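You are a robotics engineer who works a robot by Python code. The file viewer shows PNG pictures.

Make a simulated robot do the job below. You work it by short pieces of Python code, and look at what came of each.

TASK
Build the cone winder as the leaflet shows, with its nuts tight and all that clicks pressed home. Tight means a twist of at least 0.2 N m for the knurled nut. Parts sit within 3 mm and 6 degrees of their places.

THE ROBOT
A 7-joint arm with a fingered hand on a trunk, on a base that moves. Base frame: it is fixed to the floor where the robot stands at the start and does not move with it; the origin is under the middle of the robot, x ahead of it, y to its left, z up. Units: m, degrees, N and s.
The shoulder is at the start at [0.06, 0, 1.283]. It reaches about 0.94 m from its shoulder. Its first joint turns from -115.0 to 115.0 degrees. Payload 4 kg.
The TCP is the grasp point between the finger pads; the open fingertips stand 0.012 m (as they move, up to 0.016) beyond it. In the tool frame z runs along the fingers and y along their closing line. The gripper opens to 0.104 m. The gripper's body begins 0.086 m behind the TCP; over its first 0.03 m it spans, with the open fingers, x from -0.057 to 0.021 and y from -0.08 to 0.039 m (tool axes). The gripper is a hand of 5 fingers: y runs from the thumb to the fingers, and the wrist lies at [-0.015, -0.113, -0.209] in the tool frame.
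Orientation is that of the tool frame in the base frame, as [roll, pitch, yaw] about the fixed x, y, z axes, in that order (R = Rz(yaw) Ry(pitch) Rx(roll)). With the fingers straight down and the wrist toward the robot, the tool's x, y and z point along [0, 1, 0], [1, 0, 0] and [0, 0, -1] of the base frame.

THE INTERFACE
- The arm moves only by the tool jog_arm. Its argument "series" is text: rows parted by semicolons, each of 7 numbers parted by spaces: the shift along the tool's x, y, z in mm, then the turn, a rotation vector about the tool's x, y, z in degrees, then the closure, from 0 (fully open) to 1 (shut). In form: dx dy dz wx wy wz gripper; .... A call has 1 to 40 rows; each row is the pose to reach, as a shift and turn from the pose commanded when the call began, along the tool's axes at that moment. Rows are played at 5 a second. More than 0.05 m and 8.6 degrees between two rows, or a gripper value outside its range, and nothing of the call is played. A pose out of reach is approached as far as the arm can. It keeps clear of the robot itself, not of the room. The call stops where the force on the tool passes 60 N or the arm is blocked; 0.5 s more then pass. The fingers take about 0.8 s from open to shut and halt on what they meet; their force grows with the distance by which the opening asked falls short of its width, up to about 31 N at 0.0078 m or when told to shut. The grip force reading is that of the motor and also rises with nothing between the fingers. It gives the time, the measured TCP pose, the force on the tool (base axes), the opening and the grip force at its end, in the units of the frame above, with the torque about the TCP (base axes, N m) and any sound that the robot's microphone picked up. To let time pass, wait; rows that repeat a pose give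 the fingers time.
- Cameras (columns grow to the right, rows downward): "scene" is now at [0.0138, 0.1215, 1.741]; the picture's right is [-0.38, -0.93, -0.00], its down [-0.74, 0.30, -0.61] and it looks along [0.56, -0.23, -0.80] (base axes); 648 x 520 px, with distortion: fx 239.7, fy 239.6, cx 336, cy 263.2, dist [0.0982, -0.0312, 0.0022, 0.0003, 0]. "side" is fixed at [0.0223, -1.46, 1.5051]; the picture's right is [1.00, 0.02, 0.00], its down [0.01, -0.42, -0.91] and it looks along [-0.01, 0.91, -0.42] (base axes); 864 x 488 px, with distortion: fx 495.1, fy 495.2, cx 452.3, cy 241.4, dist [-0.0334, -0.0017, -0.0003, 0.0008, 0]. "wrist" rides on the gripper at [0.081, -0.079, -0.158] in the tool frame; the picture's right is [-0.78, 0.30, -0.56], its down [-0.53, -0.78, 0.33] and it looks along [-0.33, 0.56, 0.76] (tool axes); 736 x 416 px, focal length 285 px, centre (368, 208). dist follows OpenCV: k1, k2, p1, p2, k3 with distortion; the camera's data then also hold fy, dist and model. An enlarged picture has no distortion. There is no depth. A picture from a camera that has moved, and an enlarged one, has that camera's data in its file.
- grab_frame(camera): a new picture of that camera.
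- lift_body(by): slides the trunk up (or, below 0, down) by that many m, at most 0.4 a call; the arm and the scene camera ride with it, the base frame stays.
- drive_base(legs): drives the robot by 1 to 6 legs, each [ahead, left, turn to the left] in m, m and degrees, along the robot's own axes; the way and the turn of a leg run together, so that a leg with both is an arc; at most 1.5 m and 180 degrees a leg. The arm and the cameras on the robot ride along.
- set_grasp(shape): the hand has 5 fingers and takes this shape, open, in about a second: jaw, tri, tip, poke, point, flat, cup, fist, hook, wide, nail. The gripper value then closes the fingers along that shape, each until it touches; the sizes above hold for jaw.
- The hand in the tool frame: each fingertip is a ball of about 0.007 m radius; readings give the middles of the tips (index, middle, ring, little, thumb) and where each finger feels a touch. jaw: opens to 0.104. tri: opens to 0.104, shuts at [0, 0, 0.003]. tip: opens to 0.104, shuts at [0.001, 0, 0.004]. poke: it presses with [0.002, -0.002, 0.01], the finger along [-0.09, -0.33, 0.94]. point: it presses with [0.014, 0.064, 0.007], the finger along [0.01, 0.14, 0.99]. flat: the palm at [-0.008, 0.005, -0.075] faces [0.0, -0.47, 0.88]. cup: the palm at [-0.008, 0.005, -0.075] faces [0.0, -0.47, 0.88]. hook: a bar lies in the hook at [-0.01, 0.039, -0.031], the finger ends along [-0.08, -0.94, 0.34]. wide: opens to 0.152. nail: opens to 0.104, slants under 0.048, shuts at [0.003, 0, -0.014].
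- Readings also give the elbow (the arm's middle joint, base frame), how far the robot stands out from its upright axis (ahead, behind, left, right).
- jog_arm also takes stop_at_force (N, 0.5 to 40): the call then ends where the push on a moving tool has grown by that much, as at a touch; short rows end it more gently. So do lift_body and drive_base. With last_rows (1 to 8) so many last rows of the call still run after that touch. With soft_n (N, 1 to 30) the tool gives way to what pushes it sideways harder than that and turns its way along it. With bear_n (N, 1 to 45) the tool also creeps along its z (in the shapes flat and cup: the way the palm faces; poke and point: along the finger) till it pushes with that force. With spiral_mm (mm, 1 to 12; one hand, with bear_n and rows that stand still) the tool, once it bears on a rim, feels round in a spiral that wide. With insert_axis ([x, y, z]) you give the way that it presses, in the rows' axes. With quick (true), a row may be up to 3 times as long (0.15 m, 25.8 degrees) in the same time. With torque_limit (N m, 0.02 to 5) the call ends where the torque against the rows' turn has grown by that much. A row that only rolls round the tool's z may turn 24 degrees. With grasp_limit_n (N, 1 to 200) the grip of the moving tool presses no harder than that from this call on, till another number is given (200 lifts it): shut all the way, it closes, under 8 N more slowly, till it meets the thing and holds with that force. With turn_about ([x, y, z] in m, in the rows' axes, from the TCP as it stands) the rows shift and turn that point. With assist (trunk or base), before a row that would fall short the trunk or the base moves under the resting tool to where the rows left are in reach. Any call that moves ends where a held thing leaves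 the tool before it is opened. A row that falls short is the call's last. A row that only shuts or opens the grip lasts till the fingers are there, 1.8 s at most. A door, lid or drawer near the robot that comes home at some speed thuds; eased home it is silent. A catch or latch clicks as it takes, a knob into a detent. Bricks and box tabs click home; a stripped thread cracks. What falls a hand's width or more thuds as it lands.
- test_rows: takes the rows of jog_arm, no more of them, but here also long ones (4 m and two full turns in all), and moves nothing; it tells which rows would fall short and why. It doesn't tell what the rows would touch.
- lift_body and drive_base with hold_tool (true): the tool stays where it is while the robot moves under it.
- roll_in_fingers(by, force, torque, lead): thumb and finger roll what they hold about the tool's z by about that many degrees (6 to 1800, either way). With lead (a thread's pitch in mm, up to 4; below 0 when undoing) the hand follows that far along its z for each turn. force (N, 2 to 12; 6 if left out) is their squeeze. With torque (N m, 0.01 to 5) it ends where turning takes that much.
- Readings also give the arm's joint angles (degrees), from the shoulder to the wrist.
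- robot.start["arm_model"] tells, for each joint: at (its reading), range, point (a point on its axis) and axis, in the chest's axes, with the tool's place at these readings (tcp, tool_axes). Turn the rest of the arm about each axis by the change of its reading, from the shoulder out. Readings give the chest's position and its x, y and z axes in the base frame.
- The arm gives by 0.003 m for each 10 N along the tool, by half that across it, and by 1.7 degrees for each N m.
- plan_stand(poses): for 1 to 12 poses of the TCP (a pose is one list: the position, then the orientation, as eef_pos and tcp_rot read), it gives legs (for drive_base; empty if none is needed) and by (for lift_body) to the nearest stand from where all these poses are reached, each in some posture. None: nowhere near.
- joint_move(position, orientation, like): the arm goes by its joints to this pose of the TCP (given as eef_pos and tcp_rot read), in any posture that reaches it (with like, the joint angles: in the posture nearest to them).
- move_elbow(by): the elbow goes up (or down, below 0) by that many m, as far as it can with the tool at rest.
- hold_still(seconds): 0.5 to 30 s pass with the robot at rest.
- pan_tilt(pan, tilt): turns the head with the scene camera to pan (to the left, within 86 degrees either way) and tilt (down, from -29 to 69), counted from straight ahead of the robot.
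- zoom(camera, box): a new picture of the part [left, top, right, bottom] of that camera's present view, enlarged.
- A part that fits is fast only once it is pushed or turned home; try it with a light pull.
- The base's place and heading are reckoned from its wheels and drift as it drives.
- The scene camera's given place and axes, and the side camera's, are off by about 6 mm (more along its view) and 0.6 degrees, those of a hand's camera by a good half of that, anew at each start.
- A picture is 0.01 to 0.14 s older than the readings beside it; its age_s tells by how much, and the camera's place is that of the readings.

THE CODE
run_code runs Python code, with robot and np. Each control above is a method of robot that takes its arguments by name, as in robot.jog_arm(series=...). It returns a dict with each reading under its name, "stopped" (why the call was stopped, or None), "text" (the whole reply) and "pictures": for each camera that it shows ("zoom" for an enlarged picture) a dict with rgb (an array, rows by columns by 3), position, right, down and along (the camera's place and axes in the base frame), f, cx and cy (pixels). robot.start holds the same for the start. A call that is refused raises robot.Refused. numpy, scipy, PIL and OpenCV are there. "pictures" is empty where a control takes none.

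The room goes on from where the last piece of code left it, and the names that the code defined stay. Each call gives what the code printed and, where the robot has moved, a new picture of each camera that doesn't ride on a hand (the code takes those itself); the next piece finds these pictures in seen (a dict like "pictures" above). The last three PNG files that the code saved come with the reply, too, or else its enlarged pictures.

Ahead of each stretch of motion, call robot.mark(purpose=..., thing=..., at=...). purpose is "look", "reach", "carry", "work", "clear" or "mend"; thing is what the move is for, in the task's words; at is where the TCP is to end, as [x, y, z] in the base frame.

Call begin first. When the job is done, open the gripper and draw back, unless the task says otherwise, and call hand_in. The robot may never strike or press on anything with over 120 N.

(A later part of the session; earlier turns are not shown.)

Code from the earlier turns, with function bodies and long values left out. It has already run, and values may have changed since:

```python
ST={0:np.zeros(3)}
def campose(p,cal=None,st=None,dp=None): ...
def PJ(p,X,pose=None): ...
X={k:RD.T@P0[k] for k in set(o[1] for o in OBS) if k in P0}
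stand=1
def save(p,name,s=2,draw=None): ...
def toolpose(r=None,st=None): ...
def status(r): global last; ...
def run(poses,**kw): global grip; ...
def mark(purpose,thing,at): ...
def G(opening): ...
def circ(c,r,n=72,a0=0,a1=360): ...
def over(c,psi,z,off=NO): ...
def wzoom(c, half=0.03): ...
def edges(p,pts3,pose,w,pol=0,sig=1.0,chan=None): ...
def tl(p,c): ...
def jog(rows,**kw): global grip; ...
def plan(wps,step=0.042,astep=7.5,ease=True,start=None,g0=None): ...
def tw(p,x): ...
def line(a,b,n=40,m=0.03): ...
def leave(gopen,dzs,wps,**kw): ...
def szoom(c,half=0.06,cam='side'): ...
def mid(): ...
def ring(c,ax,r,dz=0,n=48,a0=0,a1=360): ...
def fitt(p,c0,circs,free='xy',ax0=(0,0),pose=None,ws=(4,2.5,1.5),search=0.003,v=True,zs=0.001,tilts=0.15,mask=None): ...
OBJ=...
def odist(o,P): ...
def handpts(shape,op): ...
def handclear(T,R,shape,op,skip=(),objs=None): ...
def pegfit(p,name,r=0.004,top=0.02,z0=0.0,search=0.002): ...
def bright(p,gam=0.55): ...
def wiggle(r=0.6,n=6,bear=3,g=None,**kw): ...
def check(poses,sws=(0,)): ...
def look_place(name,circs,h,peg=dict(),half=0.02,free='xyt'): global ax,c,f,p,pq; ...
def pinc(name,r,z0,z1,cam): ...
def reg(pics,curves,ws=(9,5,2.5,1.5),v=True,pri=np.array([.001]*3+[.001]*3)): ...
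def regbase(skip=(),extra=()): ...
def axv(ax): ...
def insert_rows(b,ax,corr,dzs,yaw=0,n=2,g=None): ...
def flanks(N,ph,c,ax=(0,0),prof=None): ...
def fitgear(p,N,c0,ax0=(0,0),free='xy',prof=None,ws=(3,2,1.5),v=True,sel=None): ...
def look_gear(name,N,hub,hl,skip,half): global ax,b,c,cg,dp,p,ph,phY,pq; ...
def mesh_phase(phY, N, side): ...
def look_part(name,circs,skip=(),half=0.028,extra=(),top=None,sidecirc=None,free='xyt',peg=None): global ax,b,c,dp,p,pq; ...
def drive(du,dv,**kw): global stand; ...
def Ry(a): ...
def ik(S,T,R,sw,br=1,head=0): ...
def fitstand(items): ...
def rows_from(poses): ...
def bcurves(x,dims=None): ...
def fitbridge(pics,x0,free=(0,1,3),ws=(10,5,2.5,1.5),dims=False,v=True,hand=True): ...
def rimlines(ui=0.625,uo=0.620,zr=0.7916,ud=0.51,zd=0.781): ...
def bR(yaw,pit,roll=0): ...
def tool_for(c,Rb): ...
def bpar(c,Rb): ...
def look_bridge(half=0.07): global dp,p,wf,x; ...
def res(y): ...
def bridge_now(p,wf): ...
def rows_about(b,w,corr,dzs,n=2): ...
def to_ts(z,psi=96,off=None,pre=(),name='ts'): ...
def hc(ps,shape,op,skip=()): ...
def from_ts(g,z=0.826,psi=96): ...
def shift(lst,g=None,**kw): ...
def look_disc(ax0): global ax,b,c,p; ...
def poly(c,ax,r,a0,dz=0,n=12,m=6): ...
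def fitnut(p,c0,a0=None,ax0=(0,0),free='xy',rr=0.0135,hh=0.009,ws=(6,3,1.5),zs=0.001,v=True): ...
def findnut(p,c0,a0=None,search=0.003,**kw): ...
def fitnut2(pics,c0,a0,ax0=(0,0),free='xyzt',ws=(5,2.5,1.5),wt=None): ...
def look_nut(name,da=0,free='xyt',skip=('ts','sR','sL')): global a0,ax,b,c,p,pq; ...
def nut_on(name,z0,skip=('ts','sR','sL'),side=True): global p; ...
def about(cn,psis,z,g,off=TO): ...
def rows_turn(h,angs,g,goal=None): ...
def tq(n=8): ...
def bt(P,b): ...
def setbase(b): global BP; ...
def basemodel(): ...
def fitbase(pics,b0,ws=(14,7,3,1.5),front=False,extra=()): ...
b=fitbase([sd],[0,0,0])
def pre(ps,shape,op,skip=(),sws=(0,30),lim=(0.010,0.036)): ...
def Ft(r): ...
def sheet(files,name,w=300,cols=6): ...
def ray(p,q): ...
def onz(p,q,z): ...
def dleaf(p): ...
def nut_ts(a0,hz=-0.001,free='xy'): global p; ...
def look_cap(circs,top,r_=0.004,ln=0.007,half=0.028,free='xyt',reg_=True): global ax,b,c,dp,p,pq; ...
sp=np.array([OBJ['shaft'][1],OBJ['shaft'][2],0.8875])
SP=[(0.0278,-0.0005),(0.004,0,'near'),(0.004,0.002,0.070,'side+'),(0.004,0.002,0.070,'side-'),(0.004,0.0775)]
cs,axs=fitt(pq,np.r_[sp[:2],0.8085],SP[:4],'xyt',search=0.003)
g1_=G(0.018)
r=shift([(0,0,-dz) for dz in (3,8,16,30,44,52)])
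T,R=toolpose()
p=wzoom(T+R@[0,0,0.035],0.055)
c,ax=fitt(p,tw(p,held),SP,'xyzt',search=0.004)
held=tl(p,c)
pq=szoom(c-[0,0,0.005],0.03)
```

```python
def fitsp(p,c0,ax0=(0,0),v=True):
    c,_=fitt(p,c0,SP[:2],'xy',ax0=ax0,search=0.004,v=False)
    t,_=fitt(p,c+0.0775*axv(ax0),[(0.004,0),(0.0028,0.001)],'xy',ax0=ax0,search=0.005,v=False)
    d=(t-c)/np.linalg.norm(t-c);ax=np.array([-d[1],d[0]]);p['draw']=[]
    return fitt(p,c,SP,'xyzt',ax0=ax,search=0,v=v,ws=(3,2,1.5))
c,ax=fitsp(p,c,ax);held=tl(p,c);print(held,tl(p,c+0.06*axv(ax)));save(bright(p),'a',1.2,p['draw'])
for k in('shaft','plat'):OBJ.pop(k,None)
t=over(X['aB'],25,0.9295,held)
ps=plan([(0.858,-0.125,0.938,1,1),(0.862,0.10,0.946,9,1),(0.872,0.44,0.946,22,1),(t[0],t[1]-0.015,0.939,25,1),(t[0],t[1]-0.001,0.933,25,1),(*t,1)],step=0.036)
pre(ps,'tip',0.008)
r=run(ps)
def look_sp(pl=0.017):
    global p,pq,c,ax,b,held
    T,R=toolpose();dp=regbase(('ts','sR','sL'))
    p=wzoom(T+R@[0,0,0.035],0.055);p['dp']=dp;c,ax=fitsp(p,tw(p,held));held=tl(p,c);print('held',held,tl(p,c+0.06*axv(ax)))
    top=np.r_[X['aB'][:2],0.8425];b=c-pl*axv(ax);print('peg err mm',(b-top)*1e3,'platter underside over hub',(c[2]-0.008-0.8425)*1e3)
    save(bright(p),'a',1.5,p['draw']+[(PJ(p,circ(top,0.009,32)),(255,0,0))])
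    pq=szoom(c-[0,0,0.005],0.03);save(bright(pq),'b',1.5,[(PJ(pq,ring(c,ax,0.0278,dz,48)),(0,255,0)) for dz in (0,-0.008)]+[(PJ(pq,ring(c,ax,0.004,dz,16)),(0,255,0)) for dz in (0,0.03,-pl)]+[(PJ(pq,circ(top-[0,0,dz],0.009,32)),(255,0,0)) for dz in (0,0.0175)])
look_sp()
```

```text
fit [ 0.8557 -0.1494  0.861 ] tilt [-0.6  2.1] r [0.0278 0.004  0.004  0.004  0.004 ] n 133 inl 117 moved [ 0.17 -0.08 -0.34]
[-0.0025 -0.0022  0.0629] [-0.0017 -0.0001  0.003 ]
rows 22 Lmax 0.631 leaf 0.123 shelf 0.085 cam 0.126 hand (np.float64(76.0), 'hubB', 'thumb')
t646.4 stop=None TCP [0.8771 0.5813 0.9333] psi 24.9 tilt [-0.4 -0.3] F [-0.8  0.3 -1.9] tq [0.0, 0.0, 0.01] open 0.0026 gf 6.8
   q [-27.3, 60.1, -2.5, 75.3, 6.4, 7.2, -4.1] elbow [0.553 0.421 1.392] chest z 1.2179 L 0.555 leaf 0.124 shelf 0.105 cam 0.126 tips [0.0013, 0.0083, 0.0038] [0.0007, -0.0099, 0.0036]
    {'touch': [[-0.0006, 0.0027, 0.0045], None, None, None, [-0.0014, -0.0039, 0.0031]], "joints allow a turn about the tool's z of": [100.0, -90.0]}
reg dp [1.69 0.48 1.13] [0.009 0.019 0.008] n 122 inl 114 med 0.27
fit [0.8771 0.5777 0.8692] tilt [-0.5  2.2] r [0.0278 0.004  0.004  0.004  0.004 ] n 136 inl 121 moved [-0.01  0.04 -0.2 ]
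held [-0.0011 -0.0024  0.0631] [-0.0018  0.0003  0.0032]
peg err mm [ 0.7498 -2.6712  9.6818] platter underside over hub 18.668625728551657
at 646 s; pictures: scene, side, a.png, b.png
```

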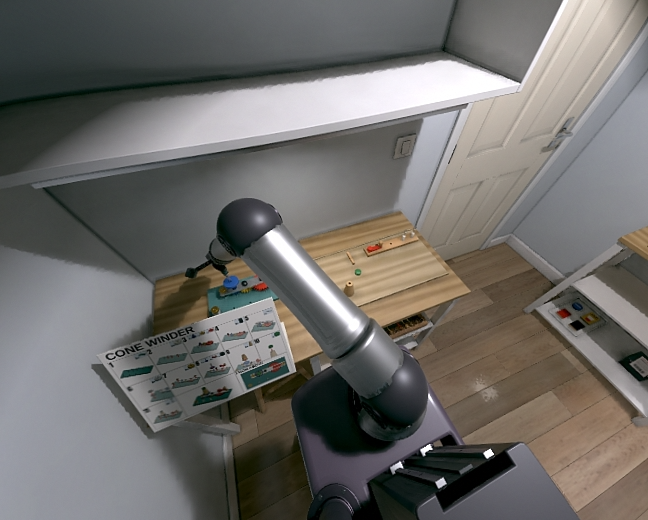

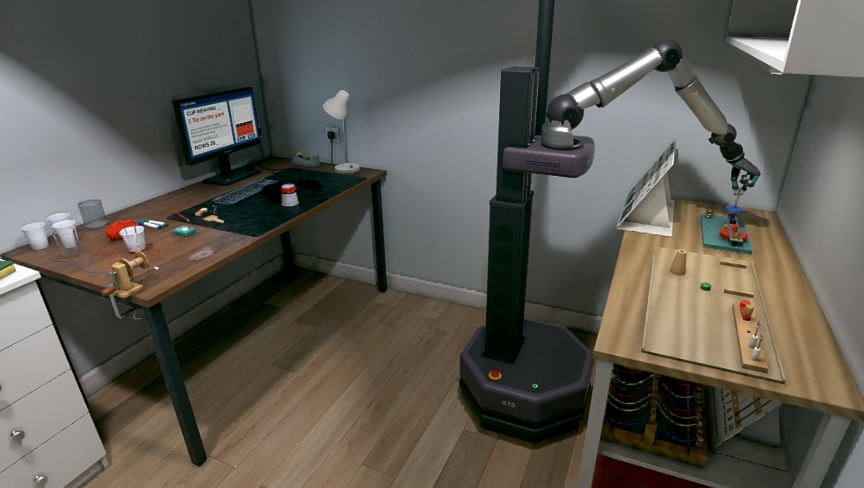

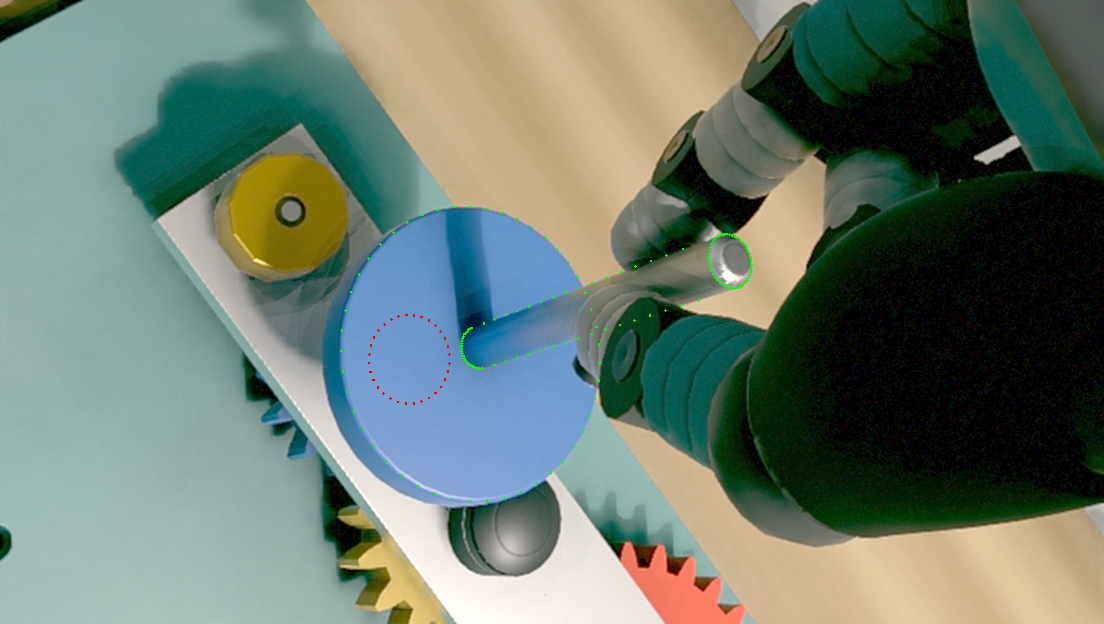

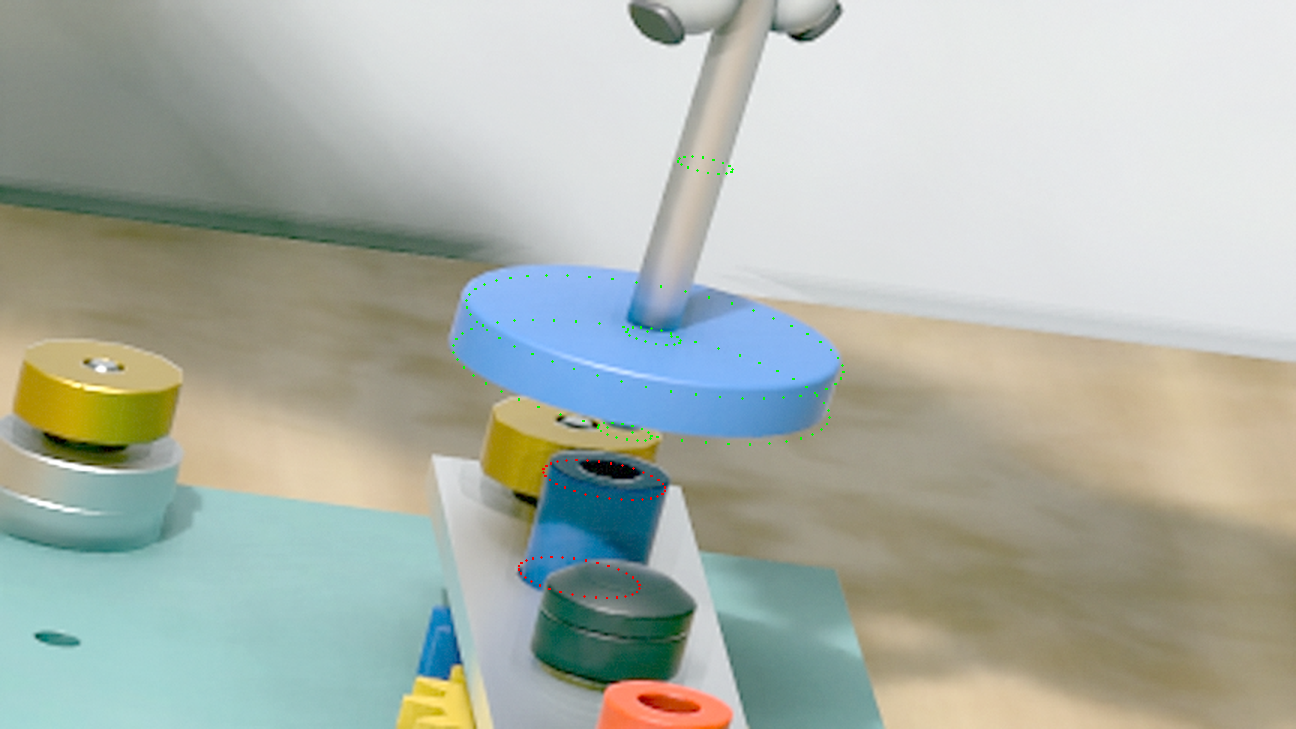

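```python
def curv(circs,c,ax,pose):
    az=np.degrees(np.arctan2(*(pose[0]-c)[[1,0]]));out=[]
    for k in circs:
        r_=k[0]
        if k[-1]=='near': out.append(ring(c,ax,r_,k[1],24,az-80,az+80))
        elif k[-1]=='far': out.append(ring(c,ax,r_,k[1],24,az+100,az+260))
        elif k[-1] in('side+','side-'):
            hd=np.linalg.norm((pose[0]-c)[:2]);a=az+(1 if k[-1]=='side+' else -1)*np.degrees(np.arccos(r_/hd));r2=k[3] if len(k)>4 else r_
            out.append(line(ring(c,ax,r_,k[1],2,a,a+1)[0],ring(c,ax,r2,k[2],2,a,a+1)[0],16))
        else: out.append(ring(c,ax,r_,k[1]))
    return out
def fit2(views,c,ax,free=(0,1,2,3,4),ws=(9,5,2.5,1.5)):
    y=np.r_[c,ax];free=list(free);poses=[campose(q) for q,_ in views]
    for w_ in ws:
        E=[[edges(q,cv_,po,w_) for cv_ in curv(cs,y[:3],y[3:],po)] for (q,cs),po in zip(views,poses)]
        def res(d):
            yy=y.copy();yy[free]+=d
            return np.r_[np.concatenate([np.sum((PJ(q,cv_,po)-e[0])*e[1],1)[e[2]] for (q,cs),po,Es in zip(views,poses,E) for cv_,e in zip(curv(cs,yy[:3],yy[3:],po),Es)]),d/np.array([.005,.005,.005,.2,.2])[free]]
        s=least_squares(res,np.zeros(len(free)),x_scale=np.array([1e-4]*3+[.01]*2)[free],loss='cauchy',f_scale=max(0.4,w_/5));y[free]+=s.x
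    for (q,cs),po in zip(views,poses): q['draw']=[(PJ(q,cv_,po),(0,255,0)) for cv_ in curv(cs,y[:3],y[3:],po)]
    print('fit2',y[:3],'tilt',np.round(np.degrees(y[3:]),1),'inl',int((np.abs(s.fun)<0.8).sum()),len(s.fun));return y[:3],y[3:]
SPs=[(0.0278,-0.0005,'far'),(0.0278,-0.0078,'near'),(0.004,0,'near'),(0.004,0.002,0.045,'side+'),(0.004,0.002,0.045,'side-')]
c2,ax2=fit2([(p,SP),(pq,SPs)],c+[-0.0007,0.0003,0.0014],ax);print(tl(p,c2));dr=pq['draw']
HB=[(0.009,-0.0003,'far'),(0.0044,0),(0.009,-0.015,-0.002,'side+'),(0.009,-0.015,-0.002,'side-')]
hb,_=fit2([(pq,HB)],np.r_[X['aB'][:2],0.844],(0,0),free=(0,2));print(hb-np.r_[X['aB'][:2],0.8425])
save(bright(p),'a',1.2,p['draw']);save(bright(pq),'b',1.8,pq['draw']+dr)
print((c2-0.0167*axv(ax2)-hb)*1e3)
```

```text
fit2 [0.8763 0.5781 0.8712] tilt [-0.5  2.3] inl 161 193
[-0.0004 -0.0029  0.0611]
fit2 [0.8759 0.5802 0.8446] tilt [0. 0.] inl 100 105
[0.0003 0.     0.0021]
[-0.3344 -2.2044  9.9184]
at 646 s; pictures: a.png, b.png
```

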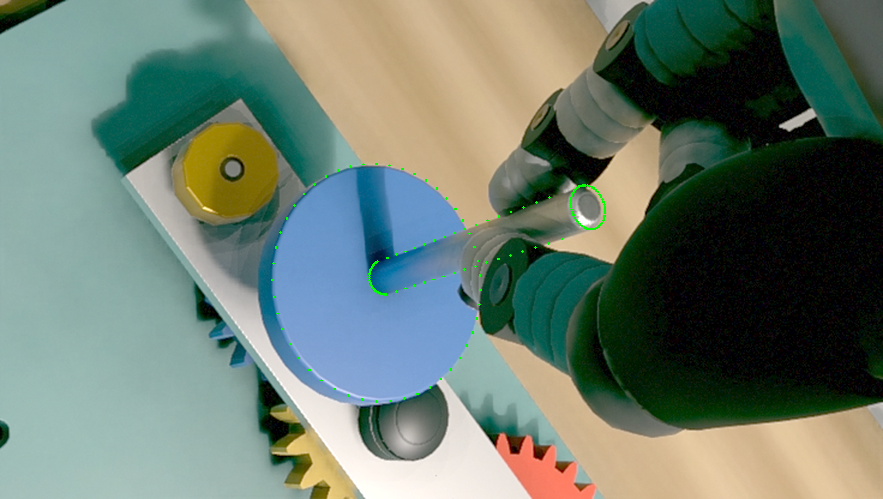

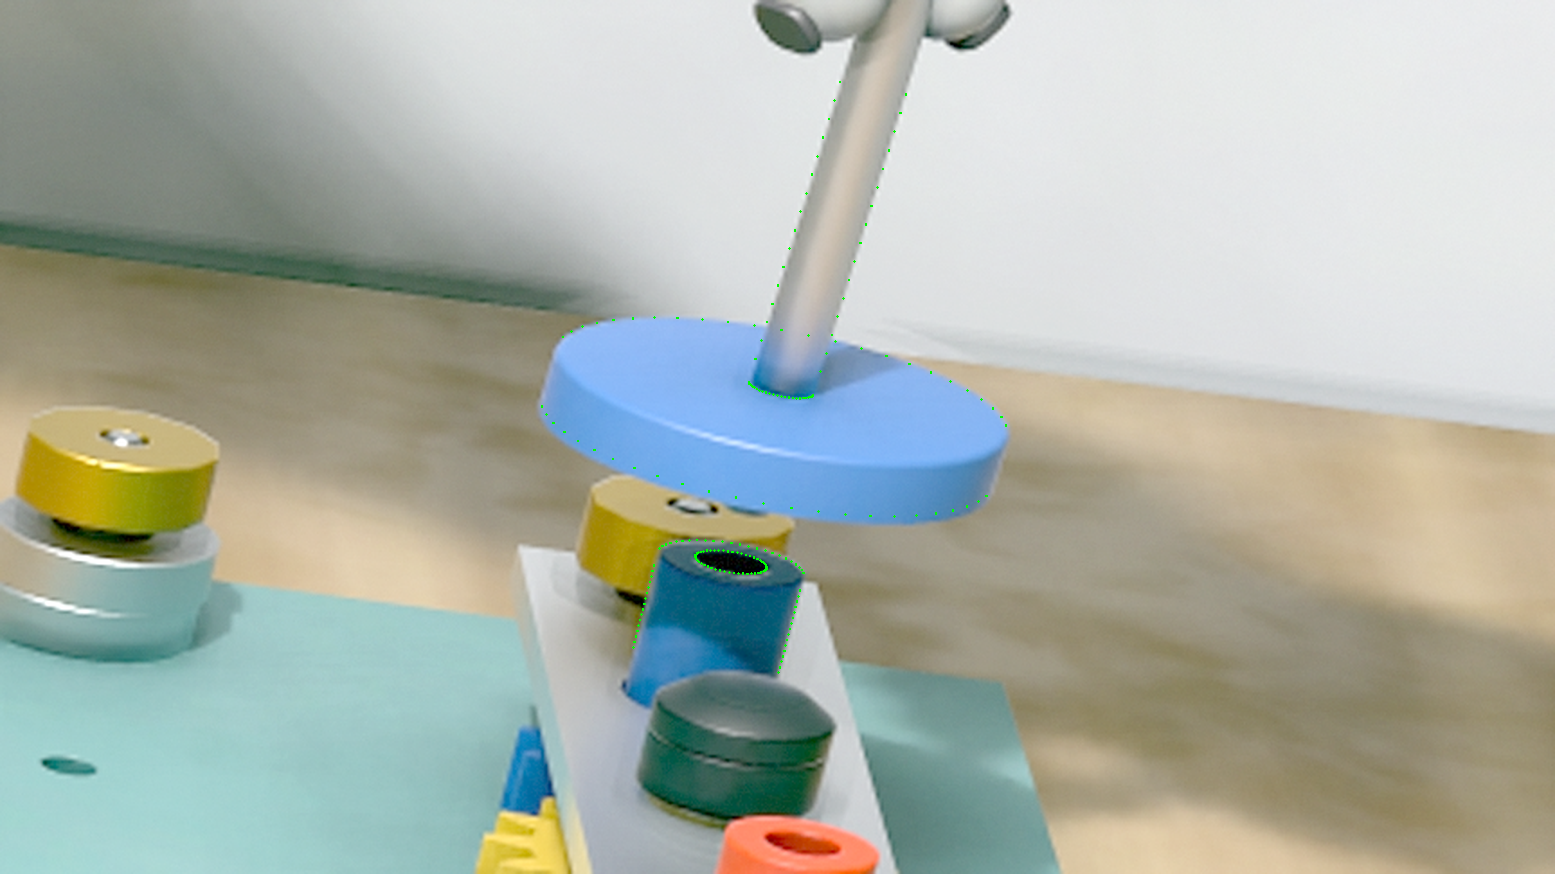

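```python
T,R=toolpose();b=c2-0.0167*axv(ax2);e=b-hb
r=jog(rows_about(b,np.r_[-np.degrees(ax2),0],-e[:2],[3,6,7.8]))
def look_sp():
    global p,pq,c,ax,b,held
    T,R=toolpose();dp=regbase(('ts','sR','sL'))
    p=wzoom(T+R@[0,0,0.035],0.055);p['dp']=dp;c,ax=fitsp(p,tw(p,held),v=False);pq=szoom(c-[0,0,0.005],0.03)
    c,ax=fit2([(p,SP),(pq,SPs)],c,ax);held=tl(p,c);b=c-0.0167*axv(ax);print('held',held,'peg err mm',(b-hb)*1e3)
    save(bright(p),'a',1.2,p['draw']);save(bright(pq),'b',1.5,pq['draw'])
held=tl(p,c2) if False else np.array([-0.0004,-0.0029,0.0611]);look_sp()
```

```text
t647.4 stop=None TCP [0.8742 0.5841 0.9254] psi 24.9 tilt [-2.6 -0.7] F [ 0.4 -0.5 -0.6] tq [0.01, -0.02, -0.01] open 0.0026 gf 7.1
   q [-28.2, 60.3, -3.0, 77.6, 6.6, 2.5, -3.7] elbow [0.553 0.422 1.39 ] chest z 1.2179 L 0.548 leaf 0.109 shelf 0.111 cam 0.113 tips [0.0013, 0.0083, 0.0038] [0.0007, -0.0099, 0.0036]
    {'touch': [[-0.0007, 0.0034, 0.0043], None, None, None, [-0.0006, -0.0042, 0.0036]], "joints allow a turn about the tool's z of": [110.0, -100.0]}
reg dp [0.89 1.04 1.13] [-0.005  0.033  0.024] n 117 inl 110 med 0.22
fit2 [0.8746 0.5797 0.8636] tilt [-0.2 -0.2] inl 171 216
held [-0.0004 -0.0031  0.0612] peg err mm [-1.2797 -0.5249  2.3183]
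at 647 s; pictures: scene, side, a.png, b.png
```

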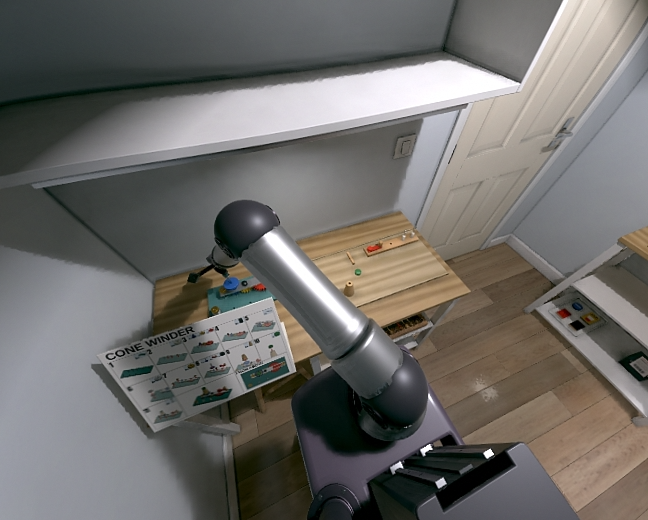

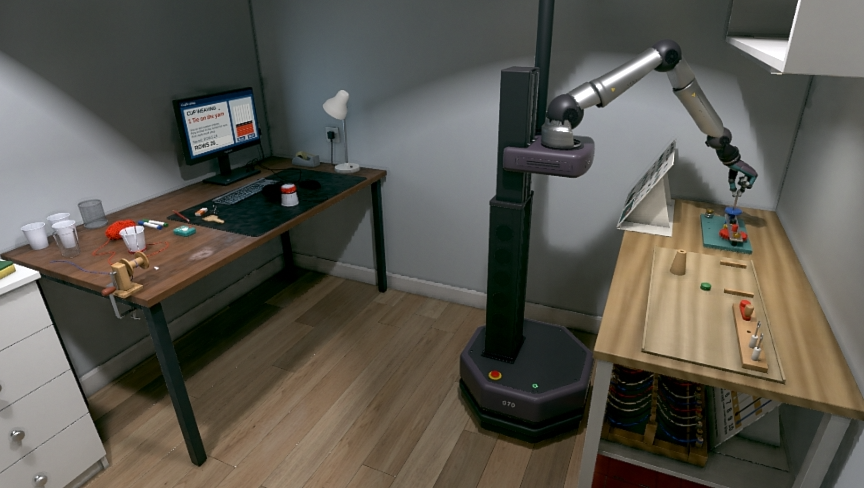

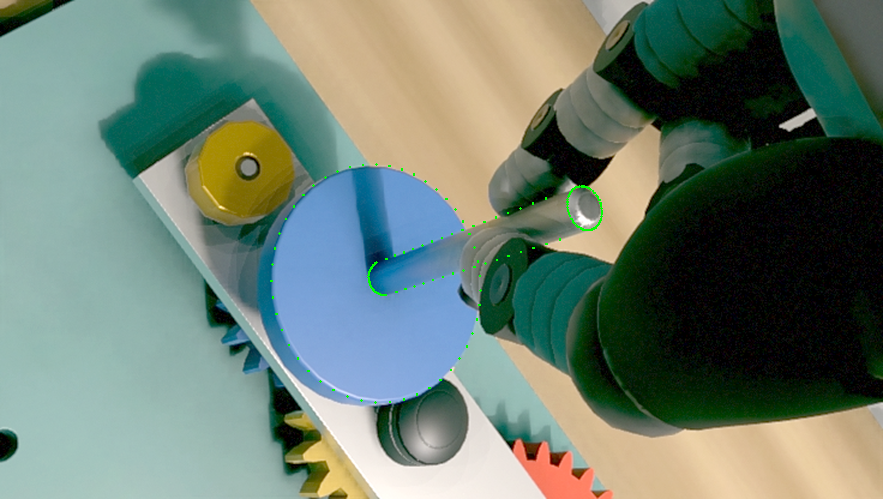

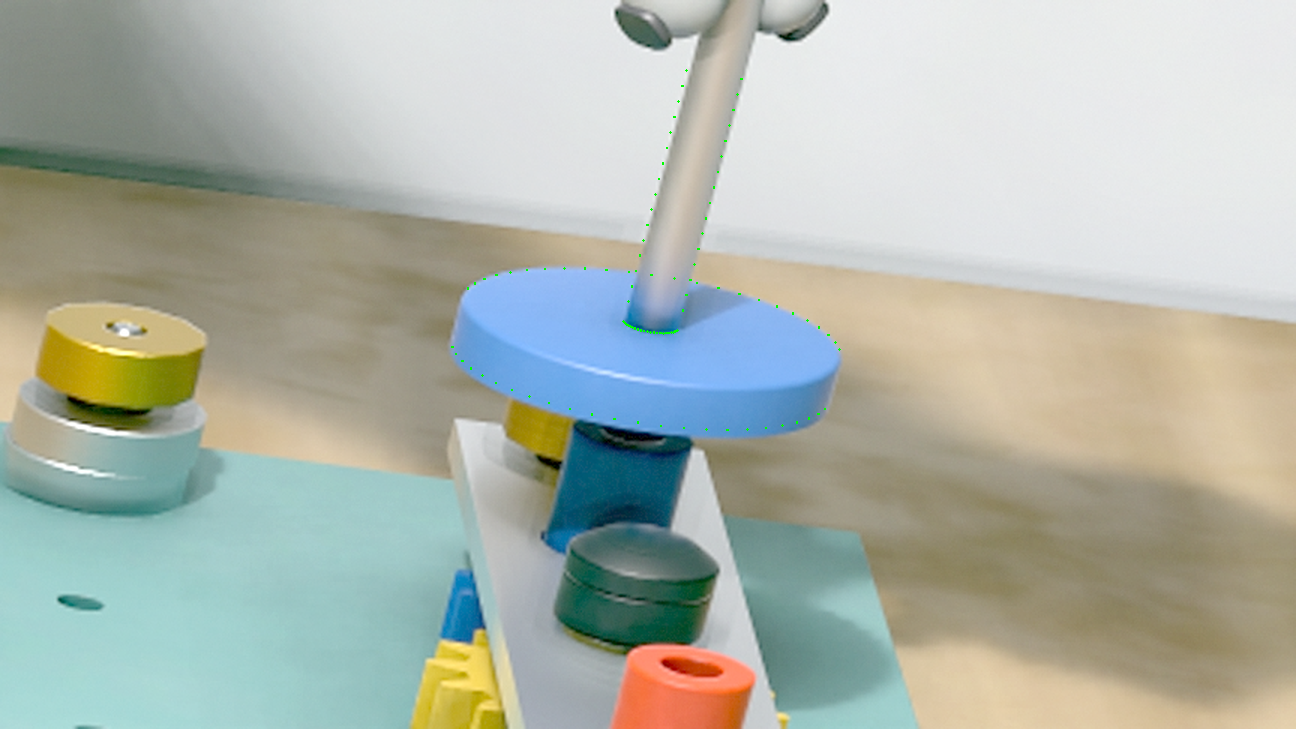

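```python
e=(b-hb)*1e3
r=shift([(-e[0],-e[1],0.8)])
look_sp();e=(b-hb)*1e3
if np.hypot(e[0],e[1])<0.9:
    mark('work','spindle',over(X['aB'],25,0.914,held))
    r=shift([(-e[0]*0.6,-e[1]*0.6,dz) for dz in (1.5,3,5,7,9,10.5,12,13)],stop_at_force=5)
    look_sp()
```

```text
t647.9 stop=None TCP [0.8752 0.5834 0.9243] psi 24.9 tilt [-2.6 -0.7] F [-0.7 -1.2  0.4] tq [-0.01, 0.02, -0.01] open 0.0026 gf 6.9
   q [-28.2, 60.7, -3.0, 77.3, 6.6, 2.6, -3.7] elbow [0.551 0.424 1.389] chest z 1.2179 L 0.549 leaf 0.109 shelf 0.113 cam 0.113 tips [0.0013, 0.0083, 0.0038] [0.0007, -0.0099, 0.0036]
    {'touch': [[-0.0003, 0.0037, 0.0043], None, None, None, [-0.0012, -0.0041, 0.0034]], "joints allow a turn about the tool's z of": [110.0, -100.0]}
reg dp [1.74 0.53 0.22] [ 0.013  0.015 -0.004] n 113 inl 103 med 0.24
fit2 [0.8755 0.5804 0.862 ] tilt [-0.3 -0. ] inl 192 218
held [-0.0005 -0.0031  0.0613] peg err mm [-0.4098  0.0986  0.6357]
t650.4 stop=stopped in row 8: the force on the tool changed by as much as was asked; the commanded pose now lies on the row's line, as far along as the tool got TCP [0.8755 0.5825 0.9146] psi 24.9 tilt [-2.6 -0.7] F [ 0.4 -0.6  1.5] tq [0.04, -0.02, -0.01] open 0.0027 gf 7.2
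   q [-28.1, 61.9, -2.9, 76.7, 6.5, 1.9, -3.8] elbow [0.555 0.426 1.382] chest z 1.2179 L 0.551 leaf 0.103 shelf 0.116 cam 0.110 tips [0.0022, 0.0071, 0.0039] [0.0007, -0.0099, 0.0036]
    {'touch': [[0.0003, 0.0037, 0.004], None, None, None, [-0.0014, -0.0038, 0.0033]], "joints allow a turn about the tool's z of": [100.0, -100.0], 'heard': 'snap', 'stopped in row 8': "the force on the tool changed by as much as was asked; the commanded pose now lies on the row's line, as far along as the tool got"}
reg dp [ 0.64 -0.72  1.65] [0.028 0.023 0.027] n 119 inl 112 med 0.26
fit2 [0.8761 0.5799 0.8536] tilt [-0.5 -0.3] inl 167 213
held [-0.0007 -0.0032  0.0606] peg err mm [ 0.2681 -0.428  -7.6787]
at 650 s; pictures: scene, side, a.png, b.png
```

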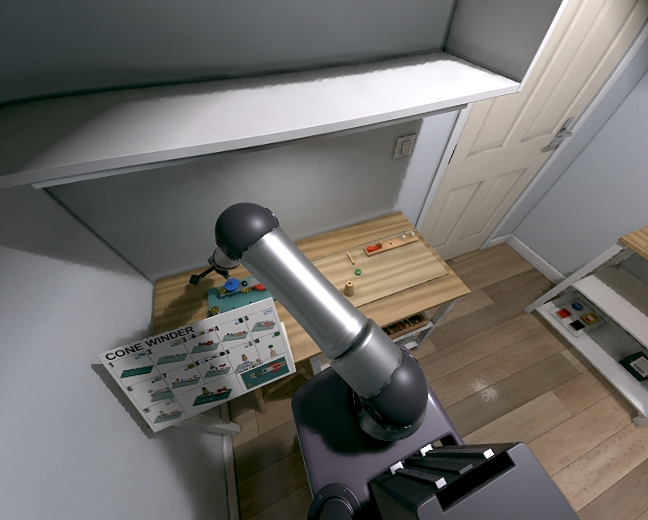

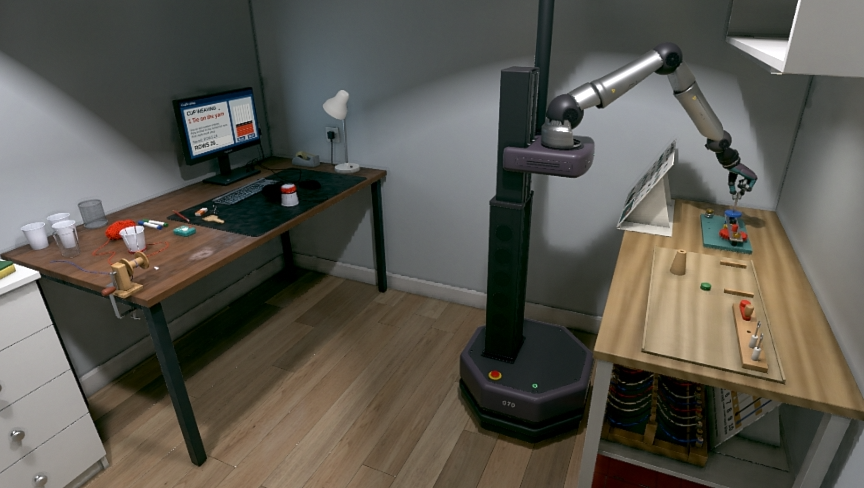

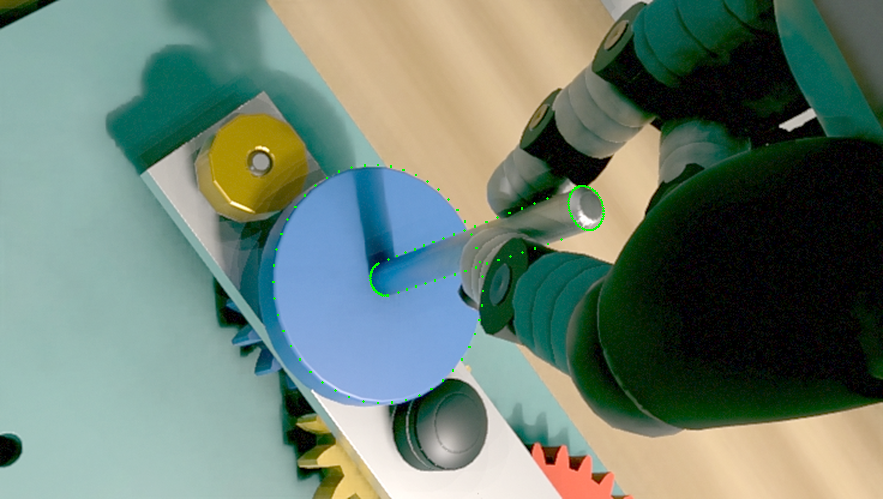

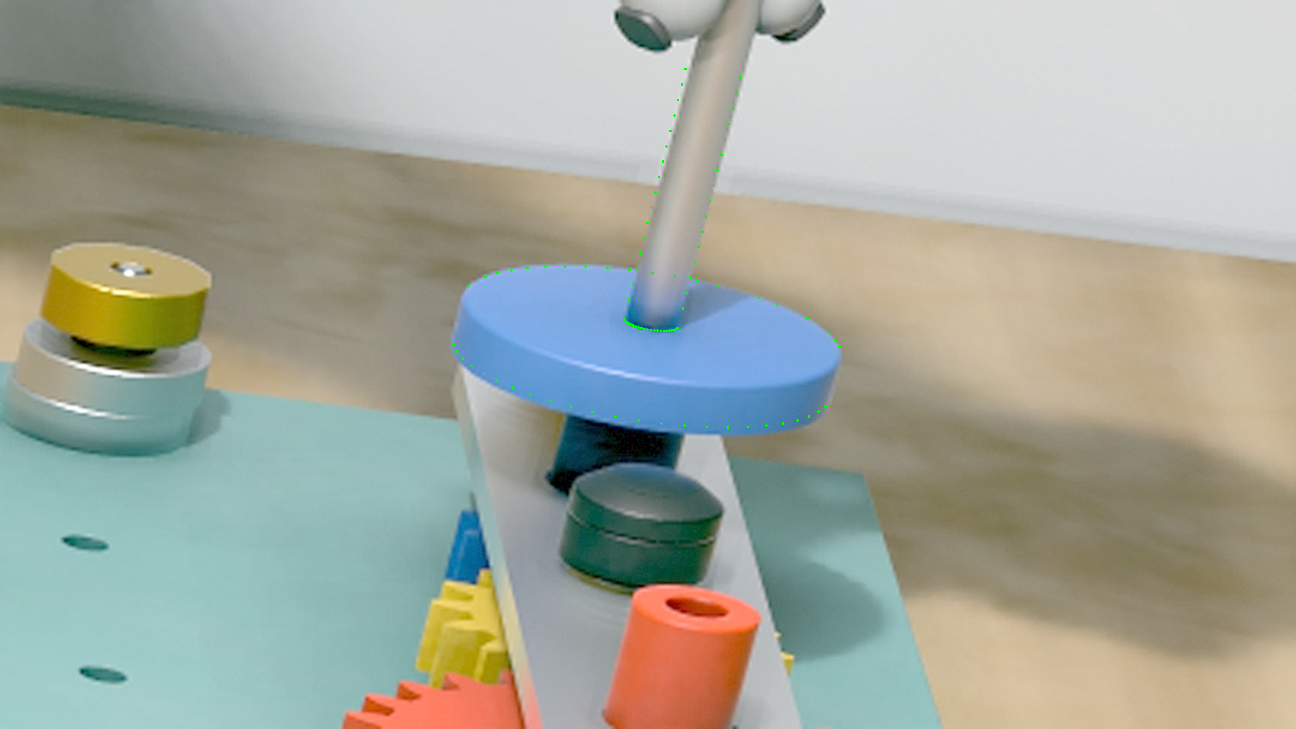

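```python
spB=c.copy();OBJ['plat']=('cyl',c[0],c[1],0.028,0.8536);OBJ['shaft']=('cyl',c[0],c[1],0.004,0.9325)
pq=szoom(np.array([0.859,-0.058,0.815]),0.028);ps_=szoom(np.array([0.859,-0.058,0.815]),0.06,'scene')
print(ST,stand)
HUB=[(0.0118,-0.0008,'far'),(0.0120,-0.009,-0.002,'side+'),(0.0120,-0.009,-0.002,'side-')]
ch,_=fit2([(pq,HUB),(ps_,HUB)],np.array([0.859,-0.033,0.818]),(0,0),free=(0,1,2),ws=(14,9,5,2.5,1.5))
def rect(c,z,hw,a,b): return np.concatenate([line([c[0]+s*hw,c[1]+a,z],[c[0]+s*hw,c[1]+b,z],12,0) for s in(-1,1)])
for q,n in((pq,'a'),(ps_,'b')):
    save(bright(q),n,1.8,q['draw']+[(PJ(q,circ([ch[0],ch[1],0.808],0.012,32)),(0,0,255)),(PJ(q,rect(ch,0.808,0.0125,0.012,-0.012)),(255,255,0)),(PJ(q,circ([ch[0],ch[1]-0.053,0.834],0.010,32)),(0,0,255))])
pr=szoom(np.r_[X['aR'][:2],0.838],0.02);hr,_=fit2([(pr,HB)],np.r_[X['aR'][:2],0.844],(0,0),free=(0,2));print(hr-np.r_[X['aR'][:2],0.8425]);save(bright(pr),'c',1.2,pr['draw'])
```

```text
{0: array([0., 0., 0.]), 1: array([ 0.0009, -0.0009, -0.007 ]), 2: array([ 0.0012, -0.0087, -0.011 ]), 3: array([-0.0003, -0.0054, -0.0086]), 4: array([ 0.0008, -0.0044, -0.0056])} 4
fit2 [ 0.8603 -0.0321  0.8203] tilt [0. 0.] inl 62 82
fit2 [0.8751 0.4724 0.8443] tilt [0. 0.] inl 95 104
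[-0.0003  0.      0.0018]
at 650 s; pictures: a.png, b.png, c.png
```

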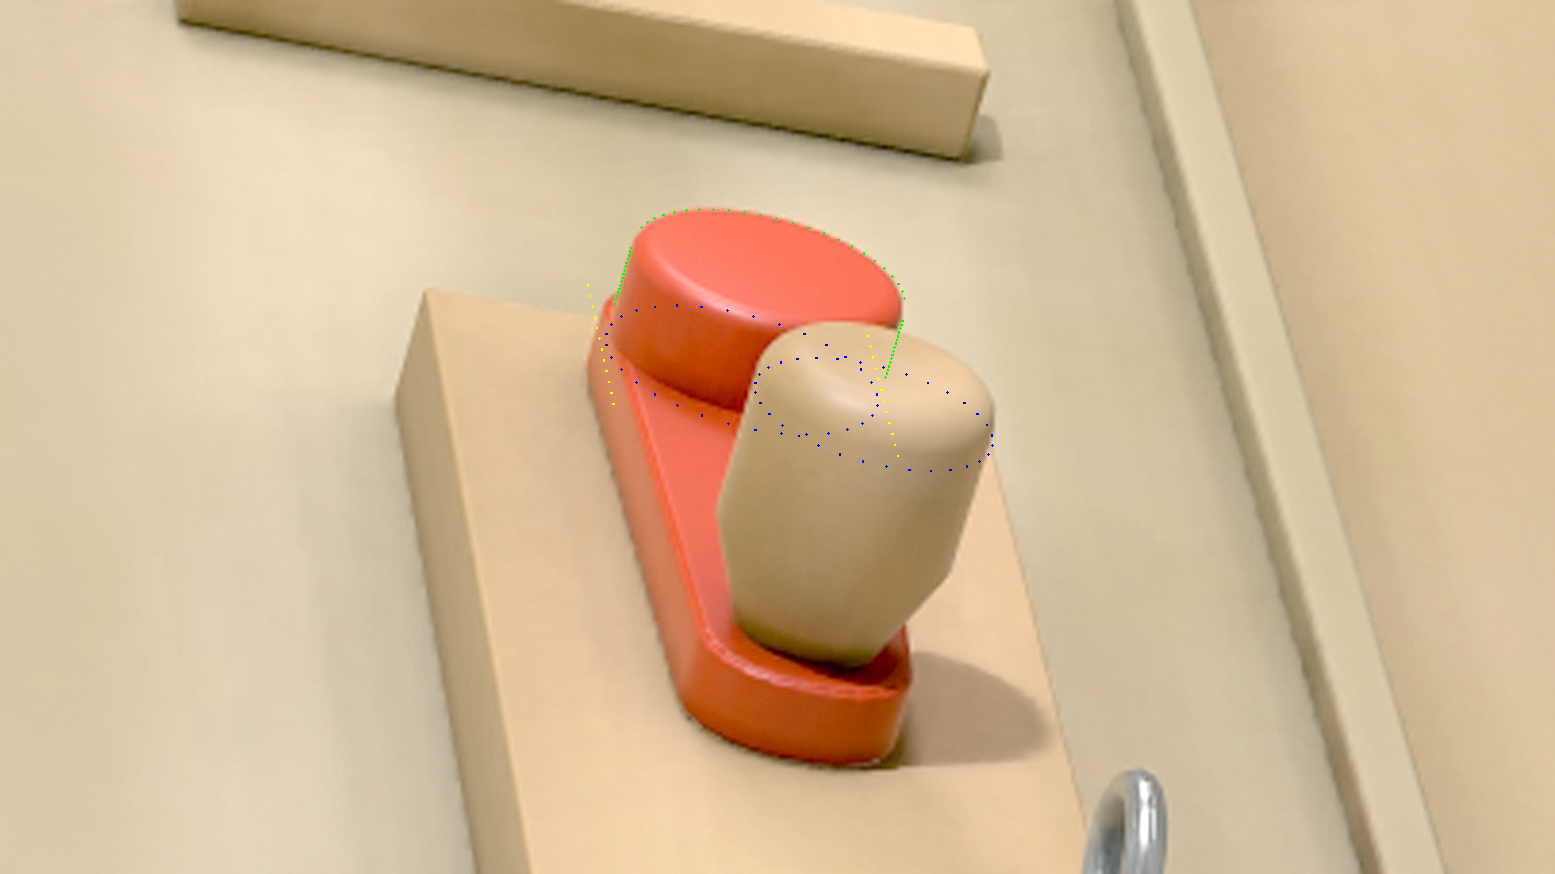

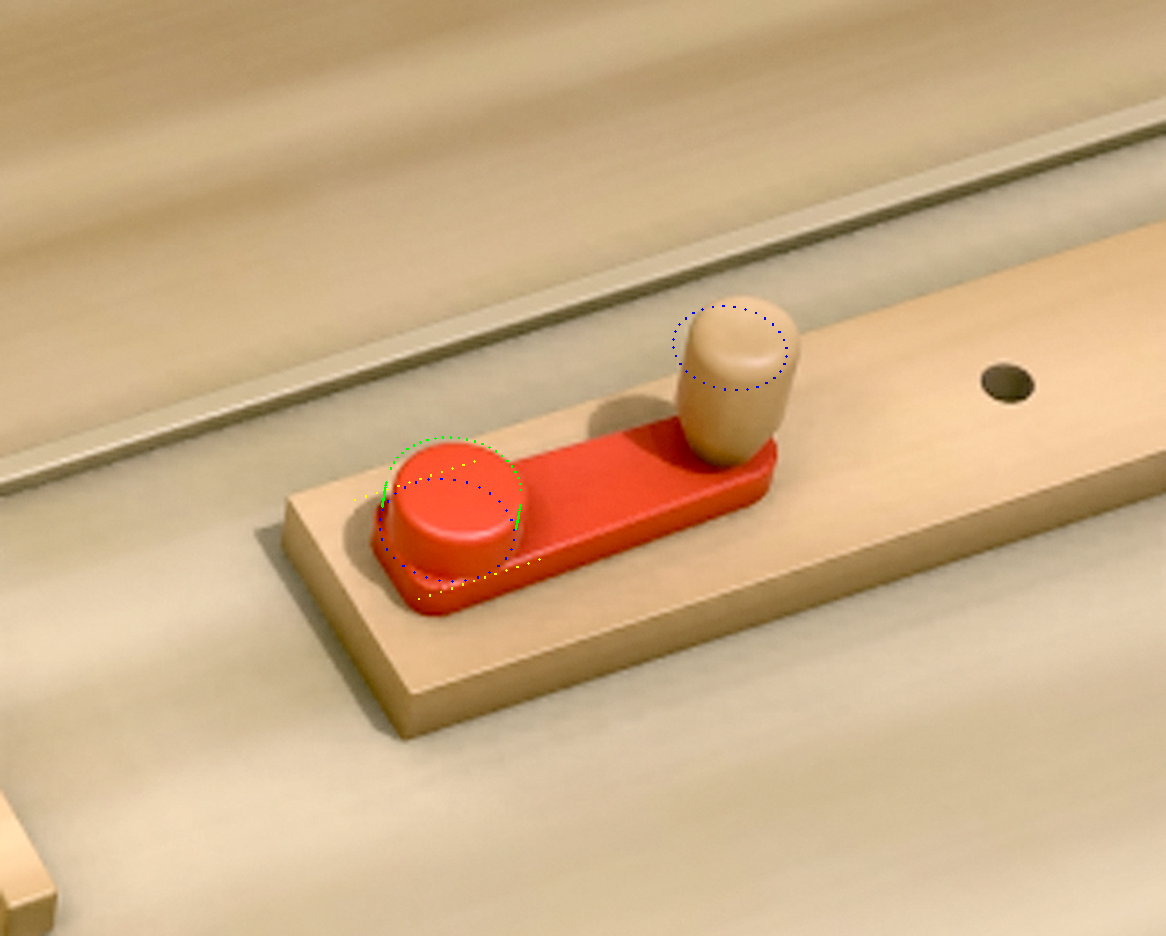

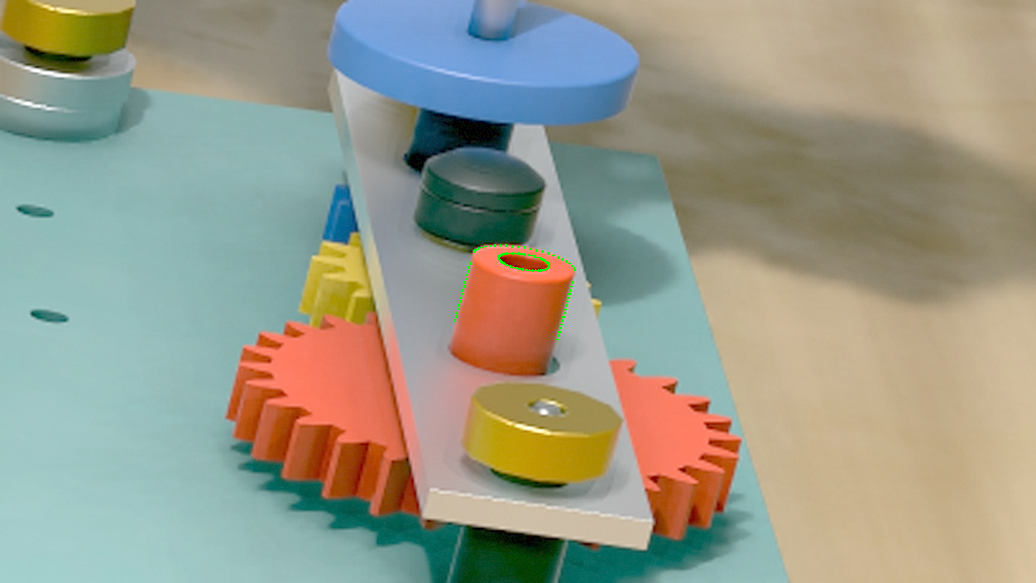

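```python
ch=np.array([0.8596,-0.0330,0.820]);OBJ['crankh']=('cyl',ch[0],ch[1],0.012,0.820);OBJ['crankk']=('cyl',ch[0],ch[1]-0.055,0.010,0.838)
go=G(0.034);T,R=toolpose()
ps=leave(go,[0.008],[(T[0]+0.006,T[1]-0.018,0.945,24,go),(0.884,0.50,0.945,20,go),(0.868,0.20,0.895,8,0.5),(ch[0],ch[1]+0.01,0.866,0.5,0.3),(ch[0],ch[1],0.862,0,0.25)])
pre(ps[1:],'tip',0.034)
mark('reach','crank',(ch[0],ch[1],0.8205));r=run(ps)
r=robot.set_grasp(shape='tri');grip=0;status(r)
CH=[(0.0112,-0.0003),(0.012,-0.011,'near'),(0.0120,-0.009,-0.002,'side+'),(0.0120,-0.009,-0.002,'side-')]
p=wzoom(ch-[0,0.02,0],0.04);c,ax=fitt(p,ch,CH,'xyr',search=0.005);print(tl(p,c));save(bright(p),'a',1.8,p['draw'])
```

```text
rows 18 Lmax 0.585 leaf 0.108 shelf 0.085 cam 0.113 hand (np.float64(12.0), 'shaft', 'thumb')
t656.4 stop=None TCP [ 0.8595 -0.0314  0.8619] psi 0.3 tilt [ 0.2 -0.1] F [ 0.1 -0.3  0.4] tq [-0.01, 0.02, -0.01] open 0.0804 gf 0.1
   q [53.8, 76.4, 34.0, 67.1, -18.6, 14.6, -35.3] elbow [0.484 0.003 1.299] chest z 1.2182 L 0.583 leaf 0.437 shelf 0.204 cam 0.400 tips [0.0001, 0.046, 0.0051] [0.0002, -0.0453, 0.003]
    {"joints allow a turn about the tool's z of": [130.0, -60.0]}
t657.3 stop=None TCP [ 0.8594 -0.0314  0.8619] psi 0.3 tilt [ 0.2 -0.1] F [ 0.1 -0.2  0.6] tq [0.01, -0.02, 0.03] open 0.095 gf 0.1
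   q [53.8, 76.4, 34.0, 67.1, -18.6, 14.6, -35.3] elbow [0.484 0.003 1.299] chest z 1.2182 L 0.583 leaf 0.437 shelf 0.204 cam 0.400 tips [0.0086, 0.0574, 0.0031] [-0.0007, -0.0595, 0.0019]
fit [ 0.8597 -0.0326  0.82  ] tilt [0. 0.] r [0.0112 0.0123 0.0118 0.0119] n 92 inl 77 moved [0.09 0.38 0.  ]
[-0.0006 -0.      0.0417]
at 658 s; pictures: scene, side, a.png
```

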